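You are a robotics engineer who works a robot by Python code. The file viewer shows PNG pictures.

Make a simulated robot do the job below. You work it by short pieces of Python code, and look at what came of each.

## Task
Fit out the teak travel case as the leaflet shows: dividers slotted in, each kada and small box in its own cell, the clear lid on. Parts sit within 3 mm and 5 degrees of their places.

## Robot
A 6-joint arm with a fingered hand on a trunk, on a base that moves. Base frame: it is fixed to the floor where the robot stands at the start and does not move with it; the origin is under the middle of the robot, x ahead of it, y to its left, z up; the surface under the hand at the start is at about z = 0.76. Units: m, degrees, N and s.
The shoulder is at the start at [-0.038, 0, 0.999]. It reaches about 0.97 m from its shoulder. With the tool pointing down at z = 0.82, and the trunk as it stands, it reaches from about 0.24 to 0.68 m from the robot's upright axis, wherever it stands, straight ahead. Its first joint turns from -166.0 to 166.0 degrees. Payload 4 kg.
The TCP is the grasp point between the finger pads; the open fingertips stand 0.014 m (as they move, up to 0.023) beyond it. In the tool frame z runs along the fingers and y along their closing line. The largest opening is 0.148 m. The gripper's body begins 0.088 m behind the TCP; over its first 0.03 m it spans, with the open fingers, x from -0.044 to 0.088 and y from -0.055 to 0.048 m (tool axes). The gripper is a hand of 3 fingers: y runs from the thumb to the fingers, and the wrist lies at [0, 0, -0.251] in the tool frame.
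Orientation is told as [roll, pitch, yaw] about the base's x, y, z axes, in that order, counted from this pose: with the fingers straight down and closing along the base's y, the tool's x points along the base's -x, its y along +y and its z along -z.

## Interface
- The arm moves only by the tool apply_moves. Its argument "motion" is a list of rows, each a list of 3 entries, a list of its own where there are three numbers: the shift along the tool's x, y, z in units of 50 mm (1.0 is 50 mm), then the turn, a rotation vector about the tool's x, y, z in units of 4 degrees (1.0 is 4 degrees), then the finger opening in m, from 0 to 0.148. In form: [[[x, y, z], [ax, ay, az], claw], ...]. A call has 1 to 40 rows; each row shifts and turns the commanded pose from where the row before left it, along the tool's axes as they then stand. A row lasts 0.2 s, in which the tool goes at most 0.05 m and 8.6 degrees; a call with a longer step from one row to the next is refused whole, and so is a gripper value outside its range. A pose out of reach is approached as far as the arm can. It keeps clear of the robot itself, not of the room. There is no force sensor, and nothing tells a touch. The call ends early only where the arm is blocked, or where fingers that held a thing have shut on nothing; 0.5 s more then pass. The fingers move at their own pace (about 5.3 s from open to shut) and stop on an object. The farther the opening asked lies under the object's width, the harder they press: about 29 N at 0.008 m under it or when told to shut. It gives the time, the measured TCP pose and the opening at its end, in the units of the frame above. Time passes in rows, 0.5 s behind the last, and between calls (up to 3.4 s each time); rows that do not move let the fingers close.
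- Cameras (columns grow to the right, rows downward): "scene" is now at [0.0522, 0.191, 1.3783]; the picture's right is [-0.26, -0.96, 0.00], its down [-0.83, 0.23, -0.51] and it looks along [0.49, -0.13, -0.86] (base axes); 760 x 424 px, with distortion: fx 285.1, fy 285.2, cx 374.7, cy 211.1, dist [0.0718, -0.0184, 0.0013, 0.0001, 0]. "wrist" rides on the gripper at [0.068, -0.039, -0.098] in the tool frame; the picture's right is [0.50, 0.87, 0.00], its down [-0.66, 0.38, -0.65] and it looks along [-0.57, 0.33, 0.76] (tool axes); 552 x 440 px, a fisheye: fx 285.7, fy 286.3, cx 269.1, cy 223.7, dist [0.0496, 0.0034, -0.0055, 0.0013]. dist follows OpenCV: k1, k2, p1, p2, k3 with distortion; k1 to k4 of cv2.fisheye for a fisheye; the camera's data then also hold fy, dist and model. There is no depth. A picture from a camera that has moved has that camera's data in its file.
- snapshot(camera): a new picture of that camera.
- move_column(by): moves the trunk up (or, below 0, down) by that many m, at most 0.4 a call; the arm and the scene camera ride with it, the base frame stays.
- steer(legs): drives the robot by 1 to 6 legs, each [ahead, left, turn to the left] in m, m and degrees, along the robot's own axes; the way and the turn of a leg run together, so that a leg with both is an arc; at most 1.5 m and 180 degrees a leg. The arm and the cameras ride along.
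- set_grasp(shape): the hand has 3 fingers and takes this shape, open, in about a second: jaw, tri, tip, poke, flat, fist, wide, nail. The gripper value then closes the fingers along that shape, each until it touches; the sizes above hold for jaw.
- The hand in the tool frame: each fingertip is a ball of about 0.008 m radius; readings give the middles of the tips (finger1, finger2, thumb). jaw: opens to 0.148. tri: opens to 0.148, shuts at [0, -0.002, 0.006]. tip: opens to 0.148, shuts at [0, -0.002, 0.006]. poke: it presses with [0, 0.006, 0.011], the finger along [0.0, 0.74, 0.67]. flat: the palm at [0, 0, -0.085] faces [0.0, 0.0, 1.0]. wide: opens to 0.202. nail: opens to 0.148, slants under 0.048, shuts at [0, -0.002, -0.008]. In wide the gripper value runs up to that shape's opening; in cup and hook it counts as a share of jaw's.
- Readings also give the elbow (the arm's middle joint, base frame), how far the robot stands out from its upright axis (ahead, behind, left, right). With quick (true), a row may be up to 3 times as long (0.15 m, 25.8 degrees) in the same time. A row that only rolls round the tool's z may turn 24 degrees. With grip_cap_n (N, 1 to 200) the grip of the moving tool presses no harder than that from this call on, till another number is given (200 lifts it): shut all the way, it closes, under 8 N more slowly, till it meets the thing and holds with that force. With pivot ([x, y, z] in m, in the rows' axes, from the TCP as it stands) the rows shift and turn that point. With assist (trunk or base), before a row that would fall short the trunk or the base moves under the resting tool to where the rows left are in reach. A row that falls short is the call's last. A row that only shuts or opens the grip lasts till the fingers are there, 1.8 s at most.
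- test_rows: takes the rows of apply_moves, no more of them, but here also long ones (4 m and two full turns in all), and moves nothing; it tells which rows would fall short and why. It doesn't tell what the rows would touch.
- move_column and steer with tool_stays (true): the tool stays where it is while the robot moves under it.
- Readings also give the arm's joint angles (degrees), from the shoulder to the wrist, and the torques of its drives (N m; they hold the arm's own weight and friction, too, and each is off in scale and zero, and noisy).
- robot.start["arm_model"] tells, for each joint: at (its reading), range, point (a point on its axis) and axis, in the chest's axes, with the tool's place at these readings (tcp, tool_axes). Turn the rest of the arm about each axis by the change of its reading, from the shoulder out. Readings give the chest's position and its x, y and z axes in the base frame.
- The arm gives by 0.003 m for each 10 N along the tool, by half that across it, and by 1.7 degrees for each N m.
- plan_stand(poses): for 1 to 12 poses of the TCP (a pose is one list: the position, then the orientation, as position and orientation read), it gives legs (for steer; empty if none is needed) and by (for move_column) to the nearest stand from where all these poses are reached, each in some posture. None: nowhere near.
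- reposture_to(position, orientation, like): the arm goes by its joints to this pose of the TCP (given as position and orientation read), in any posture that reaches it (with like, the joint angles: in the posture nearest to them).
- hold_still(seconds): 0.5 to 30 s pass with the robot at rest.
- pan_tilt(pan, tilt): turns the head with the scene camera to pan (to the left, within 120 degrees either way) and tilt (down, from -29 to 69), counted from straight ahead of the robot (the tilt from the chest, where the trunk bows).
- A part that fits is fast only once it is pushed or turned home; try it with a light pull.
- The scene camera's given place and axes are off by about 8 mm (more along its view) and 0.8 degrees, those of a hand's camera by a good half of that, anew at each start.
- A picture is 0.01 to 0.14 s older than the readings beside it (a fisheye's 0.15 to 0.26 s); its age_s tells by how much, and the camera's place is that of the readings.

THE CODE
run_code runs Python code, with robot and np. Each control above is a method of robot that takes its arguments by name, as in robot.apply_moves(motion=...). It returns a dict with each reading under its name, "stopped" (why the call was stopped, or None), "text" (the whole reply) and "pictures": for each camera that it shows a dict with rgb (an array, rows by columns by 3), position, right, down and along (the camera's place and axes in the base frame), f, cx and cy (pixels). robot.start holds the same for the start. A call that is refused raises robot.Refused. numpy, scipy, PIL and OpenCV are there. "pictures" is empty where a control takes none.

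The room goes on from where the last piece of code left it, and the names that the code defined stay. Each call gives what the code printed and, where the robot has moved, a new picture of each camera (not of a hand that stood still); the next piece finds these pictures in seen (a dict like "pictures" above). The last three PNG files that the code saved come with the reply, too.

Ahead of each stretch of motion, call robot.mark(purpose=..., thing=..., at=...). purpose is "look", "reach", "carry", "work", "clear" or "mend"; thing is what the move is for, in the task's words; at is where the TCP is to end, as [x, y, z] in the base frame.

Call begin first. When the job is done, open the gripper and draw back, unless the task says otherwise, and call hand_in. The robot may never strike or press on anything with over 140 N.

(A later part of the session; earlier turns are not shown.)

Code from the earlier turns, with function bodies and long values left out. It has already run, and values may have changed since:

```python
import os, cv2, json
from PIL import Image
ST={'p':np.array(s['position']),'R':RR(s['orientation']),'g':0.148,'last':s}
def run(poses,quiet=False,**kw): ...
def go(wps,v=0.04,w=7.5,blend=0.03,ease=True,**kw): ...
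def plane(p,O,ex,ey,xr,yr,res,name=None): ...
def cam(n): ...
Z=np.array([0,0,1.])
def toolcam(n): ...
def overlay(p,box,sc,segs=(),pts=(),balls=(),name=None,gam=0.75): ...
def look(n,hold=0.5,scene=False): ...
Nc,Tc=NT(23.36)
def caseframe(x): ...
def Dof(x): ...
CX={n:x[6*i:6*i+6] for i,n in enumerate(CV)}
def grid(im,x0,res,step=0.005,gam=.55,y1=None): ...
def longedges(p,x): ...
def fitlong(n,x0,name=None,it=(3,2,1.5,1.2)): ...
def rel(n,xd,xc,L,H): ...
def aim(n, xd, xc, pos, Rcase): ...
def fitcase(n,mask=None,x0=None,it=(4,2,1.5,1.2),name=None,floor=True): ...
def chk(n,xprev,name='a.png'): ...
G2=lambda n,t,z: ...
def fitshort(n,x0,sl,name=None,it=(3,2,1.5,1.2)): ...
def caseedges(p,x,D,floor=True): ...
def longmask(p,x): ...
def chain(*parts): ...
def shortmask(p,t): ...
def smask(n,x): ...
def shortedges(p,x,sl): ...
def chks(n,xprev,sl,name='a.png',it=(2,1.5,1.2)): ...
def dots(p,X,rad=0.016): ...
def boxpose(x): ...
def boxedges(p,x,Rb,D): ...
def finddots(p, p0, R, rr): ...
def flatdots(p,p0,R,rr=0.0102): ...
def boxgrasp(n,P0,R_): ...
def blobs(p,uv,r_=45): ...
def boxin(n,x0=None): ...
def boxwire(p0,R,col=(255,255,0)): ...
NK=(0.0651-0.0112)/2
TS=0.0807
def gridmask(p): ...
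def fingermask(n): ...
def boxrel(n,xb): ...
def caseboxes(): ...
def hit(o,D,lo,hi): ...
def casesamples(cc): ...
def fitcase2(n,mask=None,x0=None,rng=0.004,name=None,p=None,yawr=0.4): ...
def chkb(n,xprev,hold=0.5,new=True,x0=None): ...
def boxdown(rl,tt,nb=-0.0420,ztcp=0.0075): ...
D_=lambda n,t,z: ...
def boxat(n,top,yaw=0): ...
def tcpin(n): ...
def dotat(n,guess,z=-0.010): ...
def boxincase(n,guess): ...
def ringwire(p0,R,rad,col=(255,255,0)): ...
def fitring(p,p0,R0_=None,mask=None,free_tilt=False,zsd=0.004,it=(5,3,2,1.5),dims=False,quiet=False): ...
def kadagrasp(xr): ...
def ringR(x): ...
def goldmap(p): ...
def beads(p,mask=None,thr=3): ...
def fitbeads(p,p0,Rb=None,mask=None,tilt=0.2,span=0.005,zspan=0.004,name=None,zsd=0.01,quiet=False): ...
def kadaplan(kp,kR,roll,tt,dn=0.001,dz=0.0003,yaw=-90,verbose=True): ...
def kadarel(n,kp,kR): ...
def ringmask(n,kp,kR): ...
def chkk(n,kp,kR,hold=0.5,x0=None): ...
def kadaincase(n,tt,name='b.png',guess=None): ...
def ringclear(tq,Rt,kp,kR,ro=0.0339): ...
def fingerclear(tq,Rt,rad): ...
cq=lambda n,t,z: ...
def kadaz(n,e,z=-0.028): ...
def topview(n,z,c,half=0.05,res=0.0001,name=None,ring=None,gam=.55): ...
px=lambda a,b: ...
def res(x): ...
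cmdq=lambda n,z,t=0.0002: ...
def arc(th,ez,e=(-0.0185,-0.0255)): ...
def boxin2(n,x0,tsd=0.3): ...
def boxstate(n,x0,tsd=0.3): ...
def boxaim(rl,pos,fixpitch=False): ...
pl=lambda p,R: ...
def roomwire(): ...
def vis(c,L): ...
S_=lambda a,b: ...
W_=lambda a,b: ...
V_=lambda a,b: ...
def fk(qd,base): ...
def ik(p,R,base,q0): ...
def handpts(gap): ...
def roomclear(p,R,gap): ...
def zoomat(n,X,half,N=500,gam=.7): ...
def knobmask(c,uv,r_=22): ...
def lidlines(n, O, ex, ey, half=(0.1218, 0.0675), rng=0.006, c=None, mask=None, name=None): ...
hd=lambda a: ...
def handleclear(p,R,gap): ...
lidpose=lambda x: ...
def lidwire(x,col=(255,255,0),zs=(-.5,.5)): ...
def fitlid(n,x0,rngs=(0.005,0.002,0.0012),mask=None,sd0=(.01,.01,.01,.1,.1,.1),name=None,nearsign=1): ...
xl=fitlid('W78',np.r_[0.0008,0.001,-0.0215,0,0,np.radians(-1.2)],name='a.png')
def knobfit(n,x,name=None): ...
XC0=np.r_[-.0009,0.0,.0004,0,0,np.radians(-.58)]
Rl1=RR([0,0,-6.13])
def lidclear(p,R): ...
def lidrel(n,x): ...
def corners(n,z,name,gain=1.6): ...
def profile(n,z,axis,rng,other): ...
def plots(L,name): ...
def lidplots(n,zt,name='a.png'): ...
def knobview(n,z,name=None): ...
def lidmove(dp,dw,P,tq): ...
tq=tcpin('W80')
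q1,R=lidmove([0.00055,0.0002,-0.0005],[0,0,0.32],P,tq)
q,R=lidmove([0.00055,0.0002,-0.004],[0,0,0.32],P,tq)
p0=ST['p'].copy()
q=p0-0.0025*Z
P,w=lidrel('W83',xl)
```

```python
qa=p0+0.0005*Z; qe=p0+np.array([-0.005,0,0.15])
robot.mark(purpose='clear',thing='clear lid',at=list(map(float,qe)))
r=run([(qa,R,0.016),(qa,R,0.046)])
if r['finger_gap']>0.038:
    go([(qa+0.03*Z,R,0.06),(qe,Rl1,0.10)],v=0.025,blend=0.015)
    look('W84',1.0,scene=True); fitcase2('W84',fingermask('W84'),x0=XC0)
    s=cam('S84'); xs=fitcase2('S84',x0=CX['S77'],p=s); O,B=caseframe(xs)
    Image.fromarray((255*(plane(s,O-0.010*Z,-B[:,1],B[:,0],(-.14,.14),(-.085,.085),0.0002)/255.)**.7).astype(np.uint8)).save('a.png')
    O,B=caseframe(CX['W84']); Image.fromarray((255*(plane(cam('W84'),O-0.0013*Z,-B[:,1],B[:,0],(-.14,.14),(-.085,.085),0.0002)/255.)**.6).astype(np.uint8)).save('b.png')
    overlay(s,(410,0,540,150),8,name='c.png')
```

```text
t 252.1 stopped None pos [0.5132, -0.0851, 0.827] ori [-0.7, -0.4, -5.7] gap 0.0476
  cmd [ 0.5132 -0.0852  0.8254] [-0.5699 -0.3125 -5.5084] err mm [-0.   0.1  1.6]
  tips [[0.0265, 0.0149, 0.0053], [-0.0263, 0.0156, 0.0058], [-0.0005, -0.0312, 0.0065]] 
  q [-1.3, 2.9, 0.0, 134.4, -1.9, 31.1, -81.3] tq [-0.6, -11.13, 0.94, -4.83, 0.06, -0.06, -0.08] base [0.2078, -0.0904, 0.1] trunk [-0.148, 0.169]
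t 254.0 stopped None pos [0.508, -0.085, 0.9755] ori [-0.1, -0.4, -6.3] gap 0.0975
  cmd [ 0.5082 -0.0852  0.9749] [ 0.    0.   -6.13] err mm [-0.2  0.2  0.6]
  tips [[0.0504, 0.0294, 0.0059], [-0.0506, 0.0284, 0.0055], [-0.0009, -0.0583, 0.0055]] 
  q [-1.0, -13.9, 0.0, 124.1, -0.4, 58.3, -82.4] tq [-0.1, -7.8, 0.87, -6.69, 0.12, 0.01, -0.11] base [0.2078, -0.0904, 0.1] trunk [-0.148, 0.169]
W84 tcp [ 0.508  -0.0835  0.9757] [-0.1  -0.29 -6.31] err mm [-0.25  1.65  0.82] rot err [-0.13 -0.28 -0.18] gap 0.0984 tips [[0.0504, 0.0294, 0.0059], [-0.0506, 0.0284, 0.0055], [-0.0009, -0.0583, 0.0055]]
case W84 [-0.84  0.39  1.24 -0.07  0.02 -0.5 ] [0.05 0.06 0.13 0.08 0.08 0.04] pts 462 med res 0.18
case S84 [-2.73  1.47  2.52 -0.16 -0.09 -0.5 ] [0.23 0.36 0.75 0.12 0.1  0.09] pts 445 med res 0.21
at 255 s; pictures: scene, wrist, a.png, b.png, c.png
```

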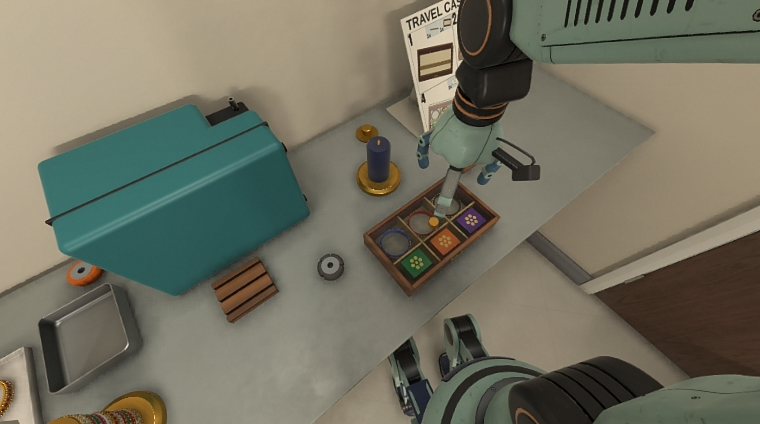

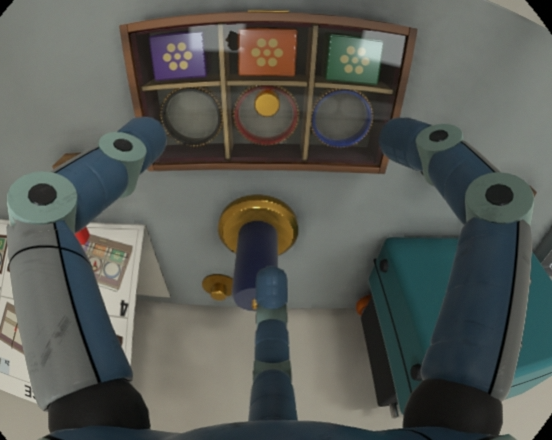

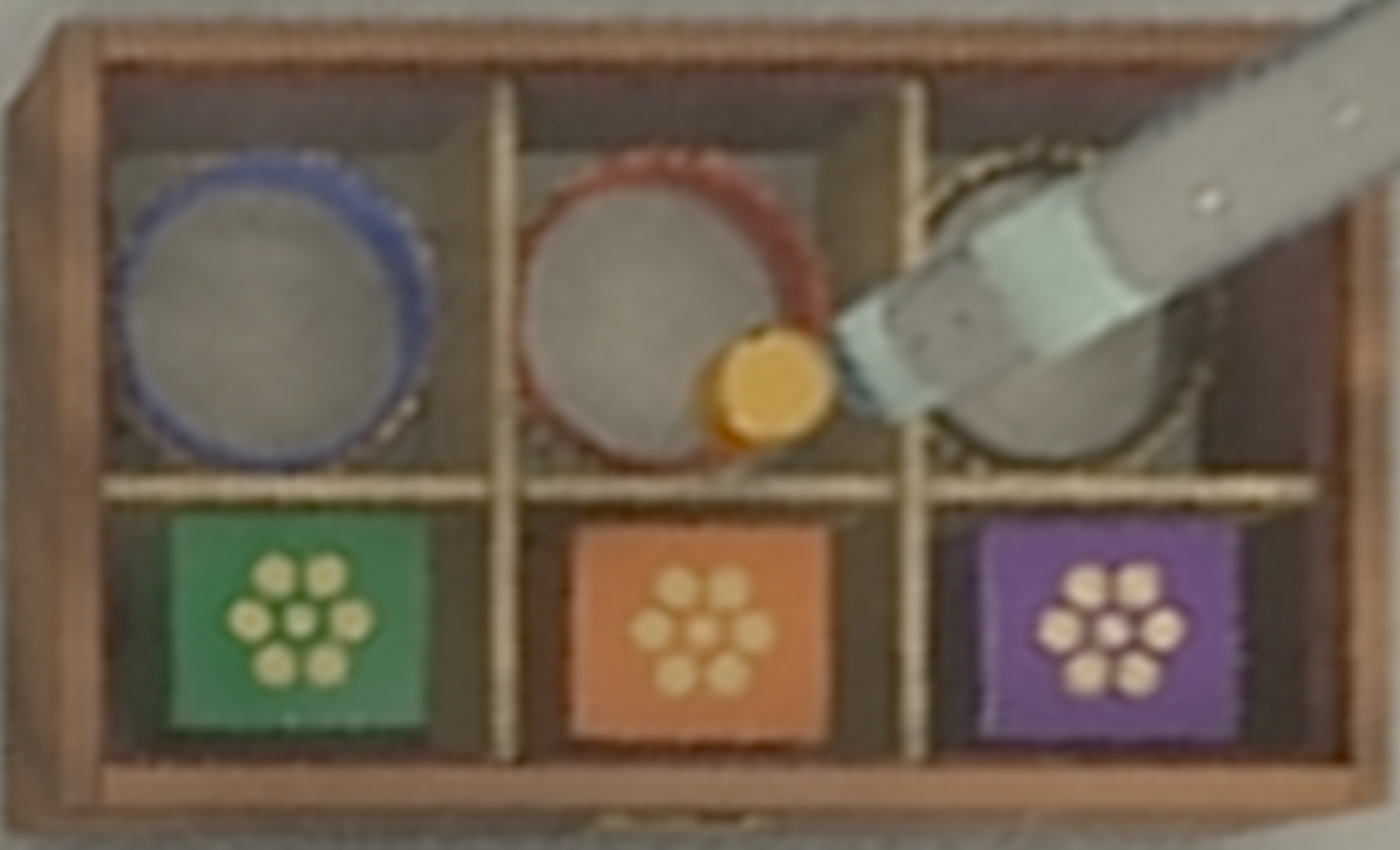

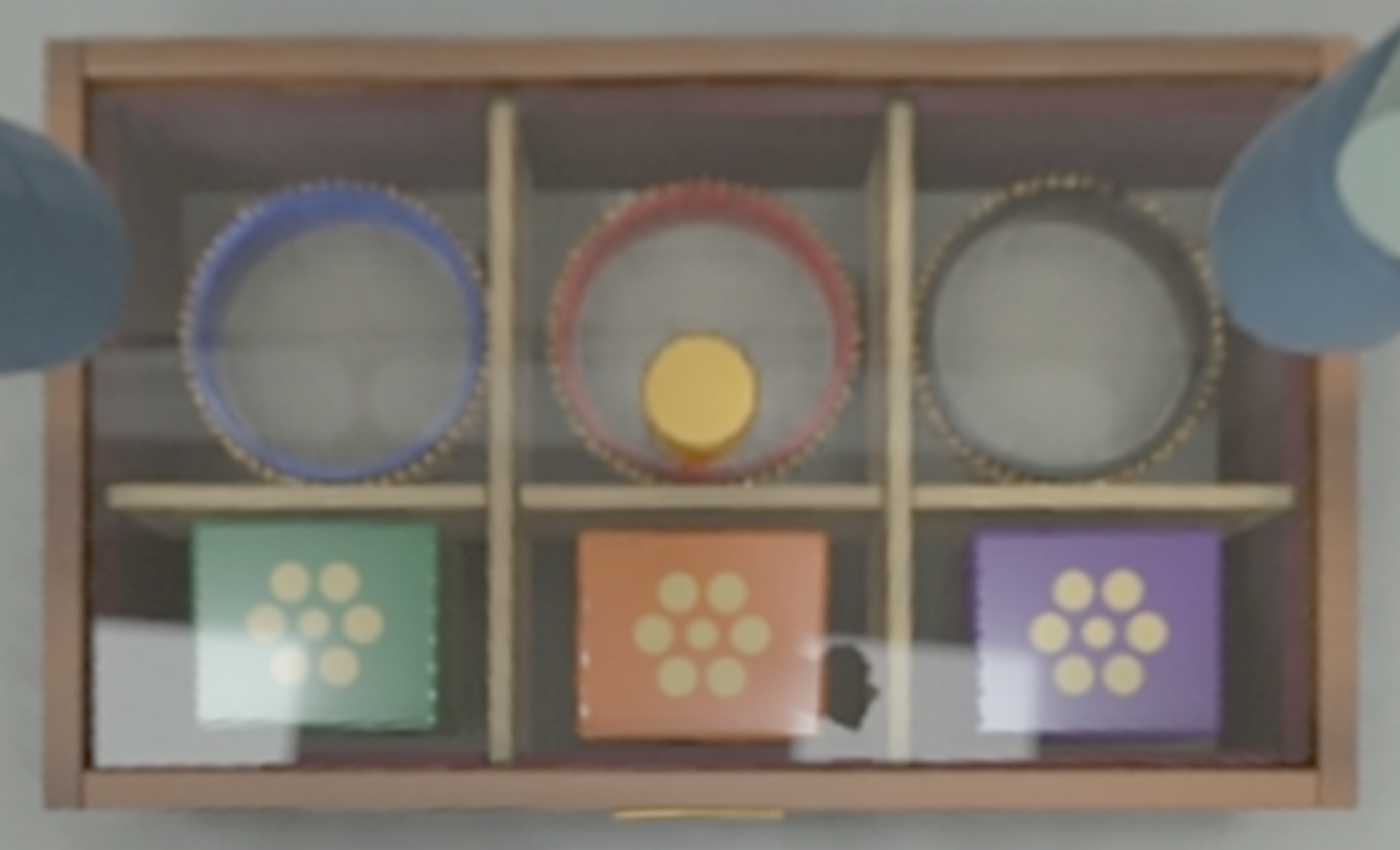

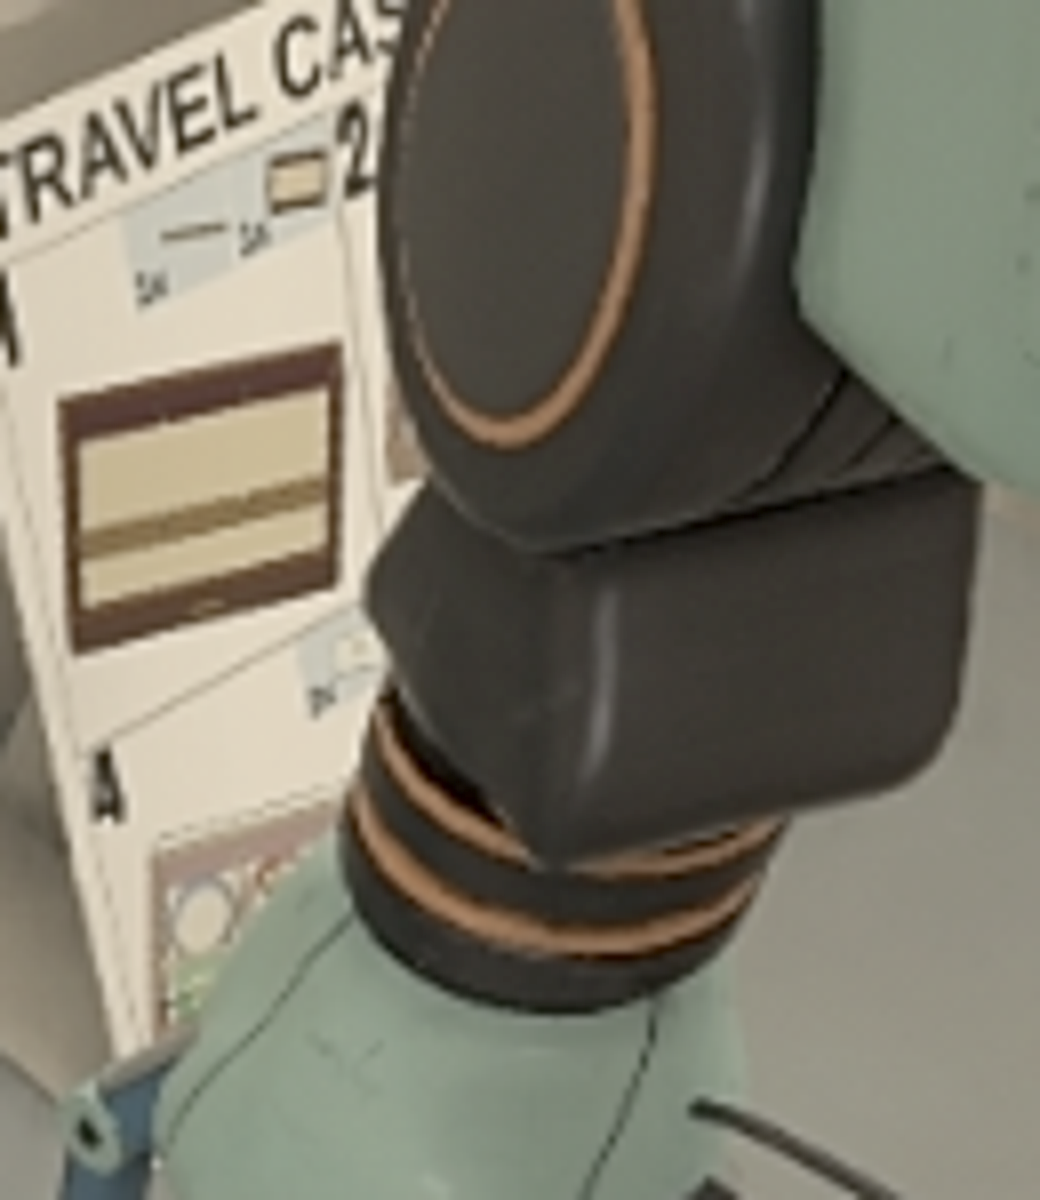

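```python
for t in(TS,0,-TS):
    e=kadaincase('W84',t,name=None); print('  ->',((kadaz('W84',e)-[NK,t,0])*1000).round(1))
for t,nn in((TS,-0.0385),(0,-0.0408),(-TS-.001,-0.0405)):
    try: boxincase('W84',(nn,t-0.0005,-0.010))
    except Exception as ex: print('x')
def raycase(n,x,pt):
    O,B=caseframe(x); return B.T@(cam(n)['position']-O),np.array(pt)
A=np.zeros((3,3)); b=np.zeros(3)
for o_,pt in(raycase('S84',xs,[(425-383)*.0002,-(776-700)*.0002,-.010]),raycase('W84',CX['W84'],[(425-391)*.0002,-(699.5-700)*.0002,-.0013])):
    d=(pt-o_)/np.linalg.norm(pt-o_); M=np.eye(3)-np.outer(d,d); A+=M; b+=M@o_
print('knob top in case, mm',(np.linalg.solve(A,b)*1000).round(1),'expected about [0,0,18.5]')
Image.fromarray(overlay(cam('W77'),(150,310,420,430),5,gam=.6)[::-1,::-1]).save('a.png')
Image.fromarray(np.vstack([np.hstack([cam('S1')['rgb'],cam('S69')['rgb']]),np.hstack([cam('S70')['rgb'],cam('S84')['rgb']])])).save('b.png')
print(knobmask(cam('W84'),np.array([218,287]))[0]); overlay(cam('W83'),(0,200,120,400),4,[([0.6439,-0.2596,0.866],[0.7135,-0.2279,0.8669]),([0.6771,-0.2433,0.7942],[0.678,-0.2435,0.866])],name='c.png');
```

```text
beads [506.64  -3.75 786.53] [-1.84 -1.61] sd [0.4  0.7  1.81] [1.06 1.02] n 16 score 10.9
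kada at [ 25.78  78.59 -22.56] off [-1.17 -2.11]
  -> [  0.8  -0.7 -28. ]
beads [539.01 -76.49 781.3 ] [-0.56 -0.38] sd [0.54 0.32 1.66] [1.15 0.99] n 9 score 7.0
kada at [ 27.36  -1.01 -27.89] off [ 0.41 -1.01]
  -> [  0.4  -1.  -28. ]
beads [ 565.36 -147.87  788.55] [-2.29  0.18] sd [0.76 0.32 1.69] [1.12 0.88] n 12 score 8.4
kada at [ 23.9  -77.03 -20.74] off [-3.05  3.67]
  -> [ -0.5   1.6 -28. ]
x
W84 box at [-40.7   -0.45 -10.  ] by scale [-40.58  -0.46 -10.96] yaw -0.46 dots 7
x
knob top in case, mm [-0.2  0.3 21.1] expected about [0,0,18.5]
[217.7789 285.7303]
at 255 s; pictures: a.png, b.png, c.png
```

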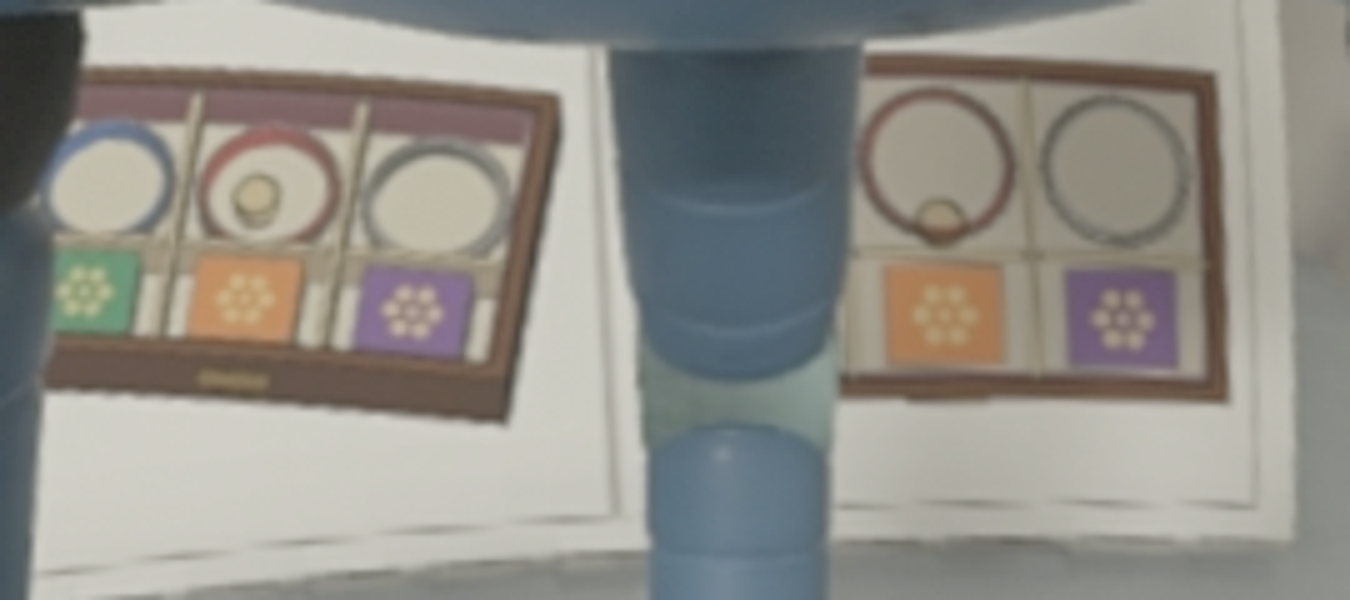

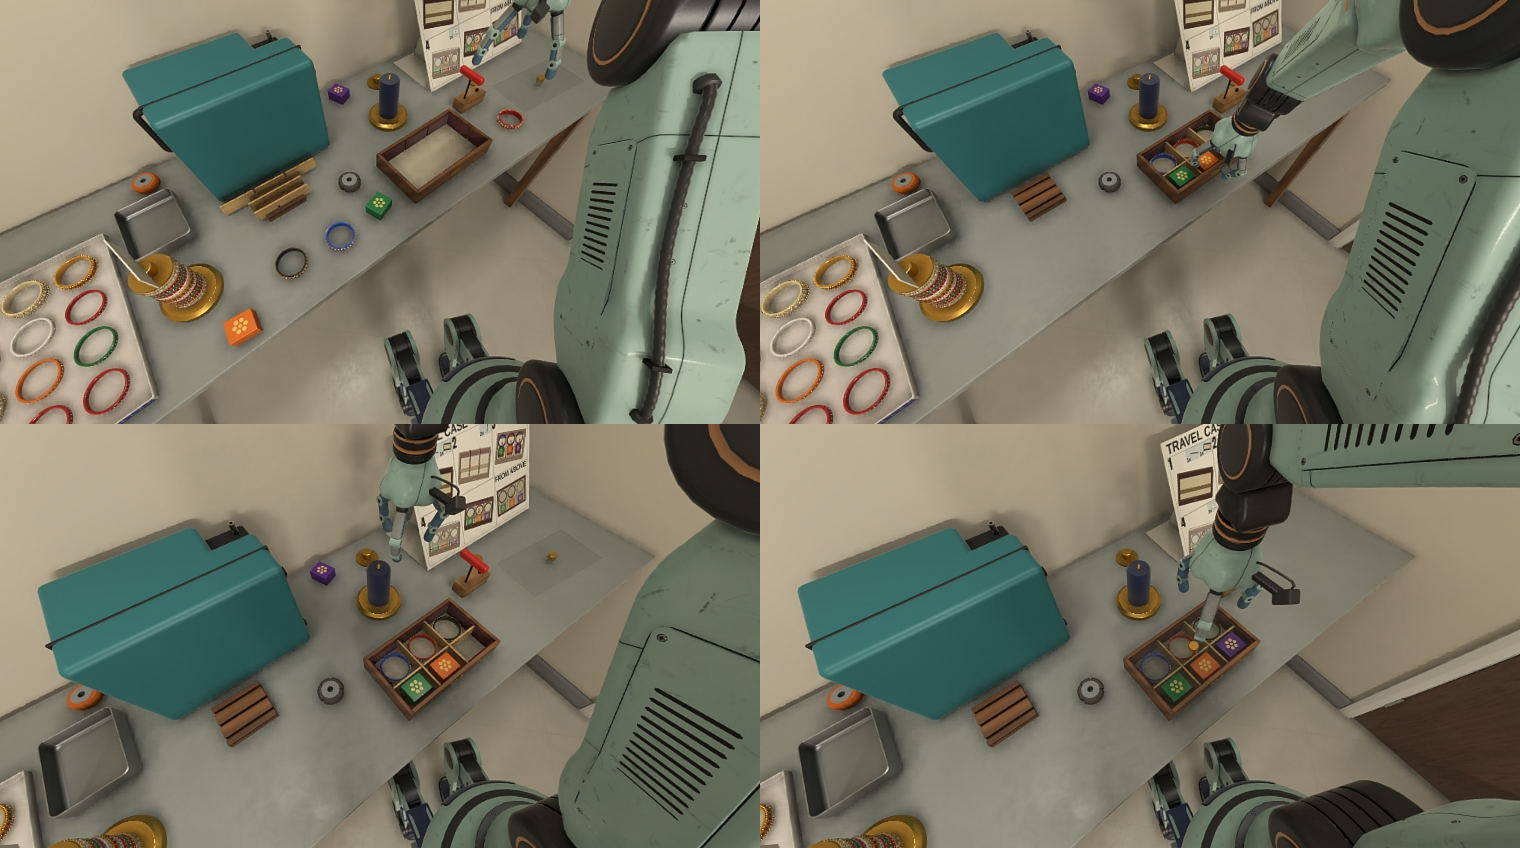

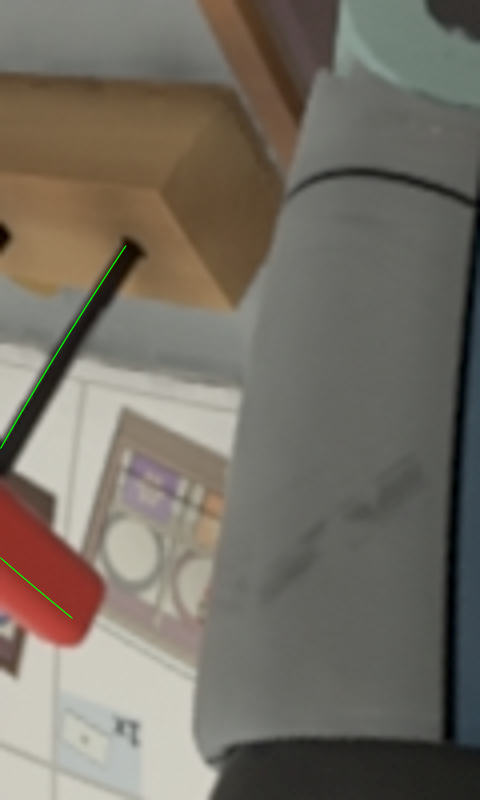

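```python
rows=[]
for n in('W83','W84'):
    O,B=caseframe(CX[n]); ims=[]
    for z in(0.017,0.019,0.021):
        im=plane(cam(n),O+B@[0,0,z],-B[:,1],B[:,0],(-.015,.015),(-.015,.015),0.00006)[:500,:500]; im=(255*(im/255.)**.6).astype(np.uint8); cv2.circle(im,(250,250),179,(255,0,255),1,cv2.LINE_AA); ims.append(im)
    rows.append(np.hstack(ims))
Image.fromarray(np.vstack(rows)).save('a.png')
Image.fromarray(np.hstack([topview('W84',-0.028,(NK,t),half=.045,res=.00017,ring=0.0336) for t in(TS,0,-TS)])).save('b.png')
corners('W83',0,'c.png',gain=2.0)
```

```text
at 255 s; pictures: a.png, b.png, c.png
```

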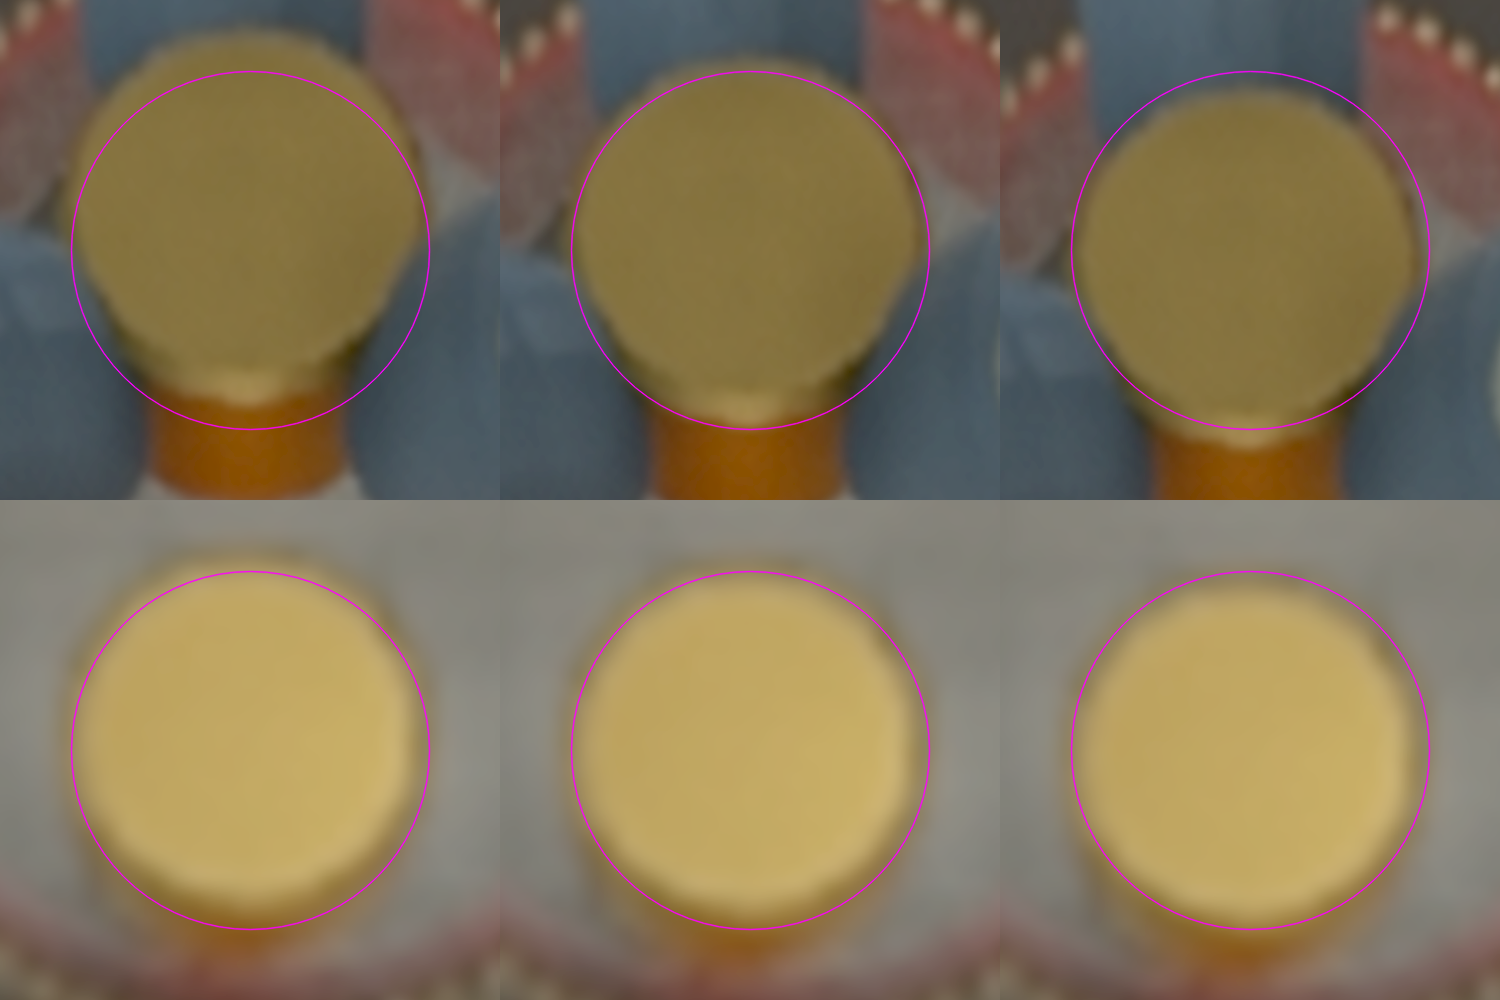

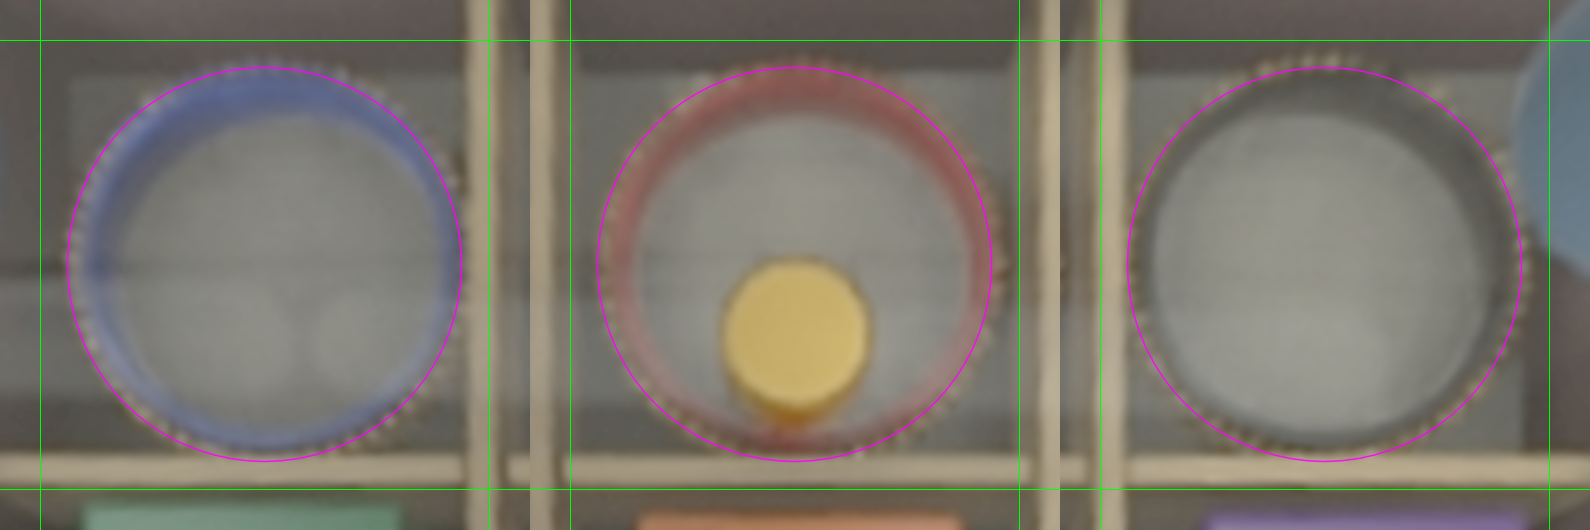

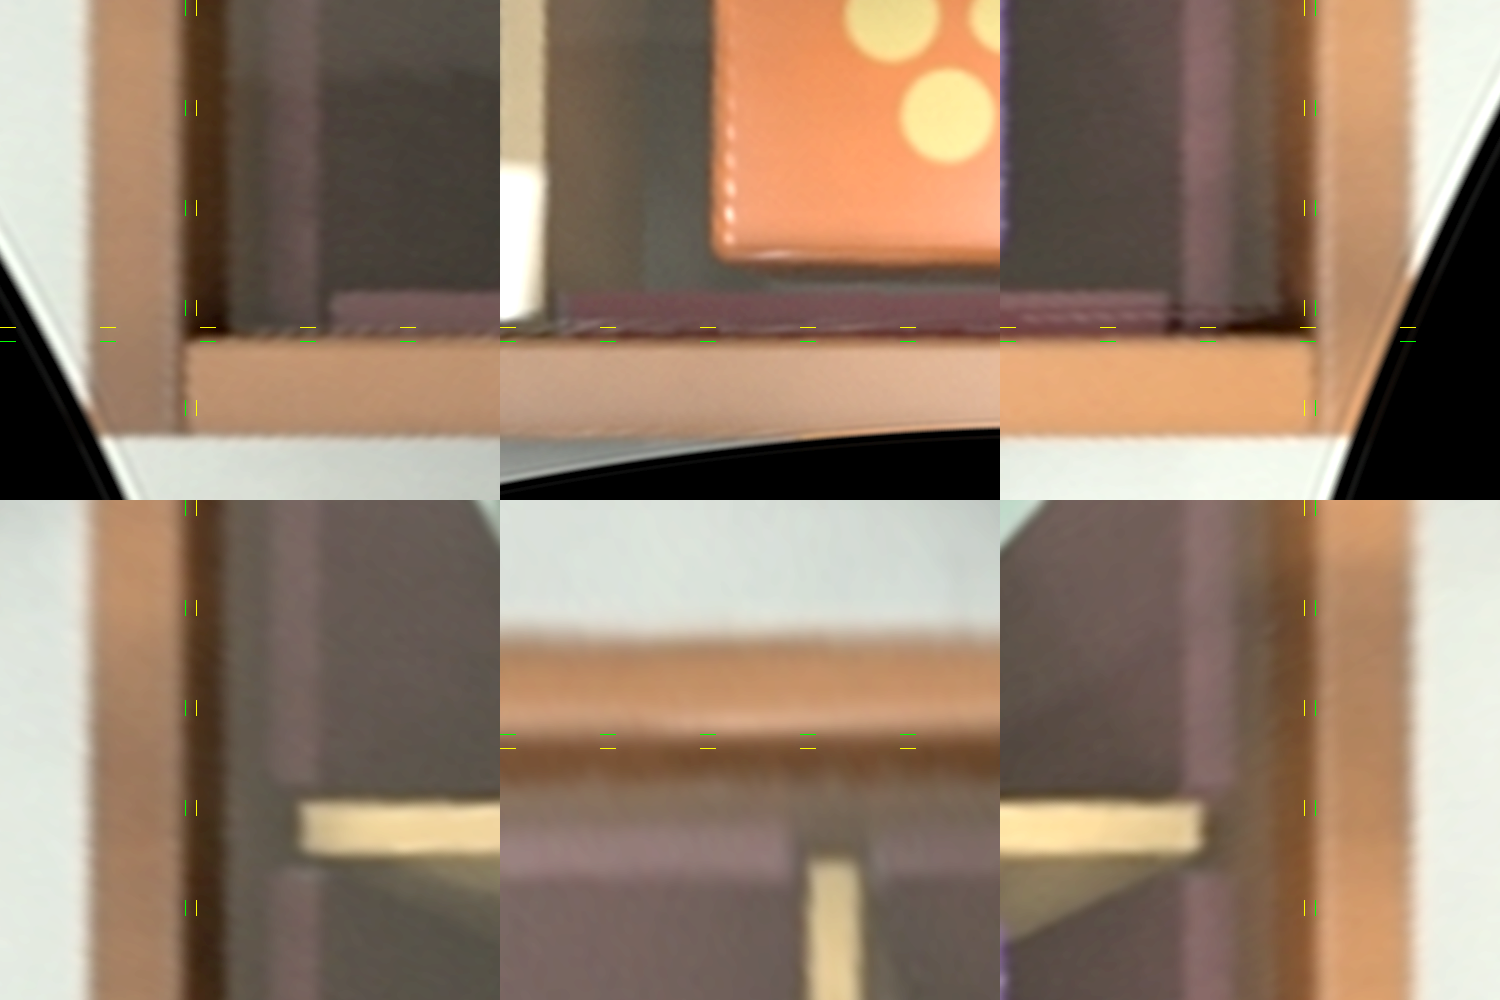

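Request:
hand_in()

```text
Handed in.
```

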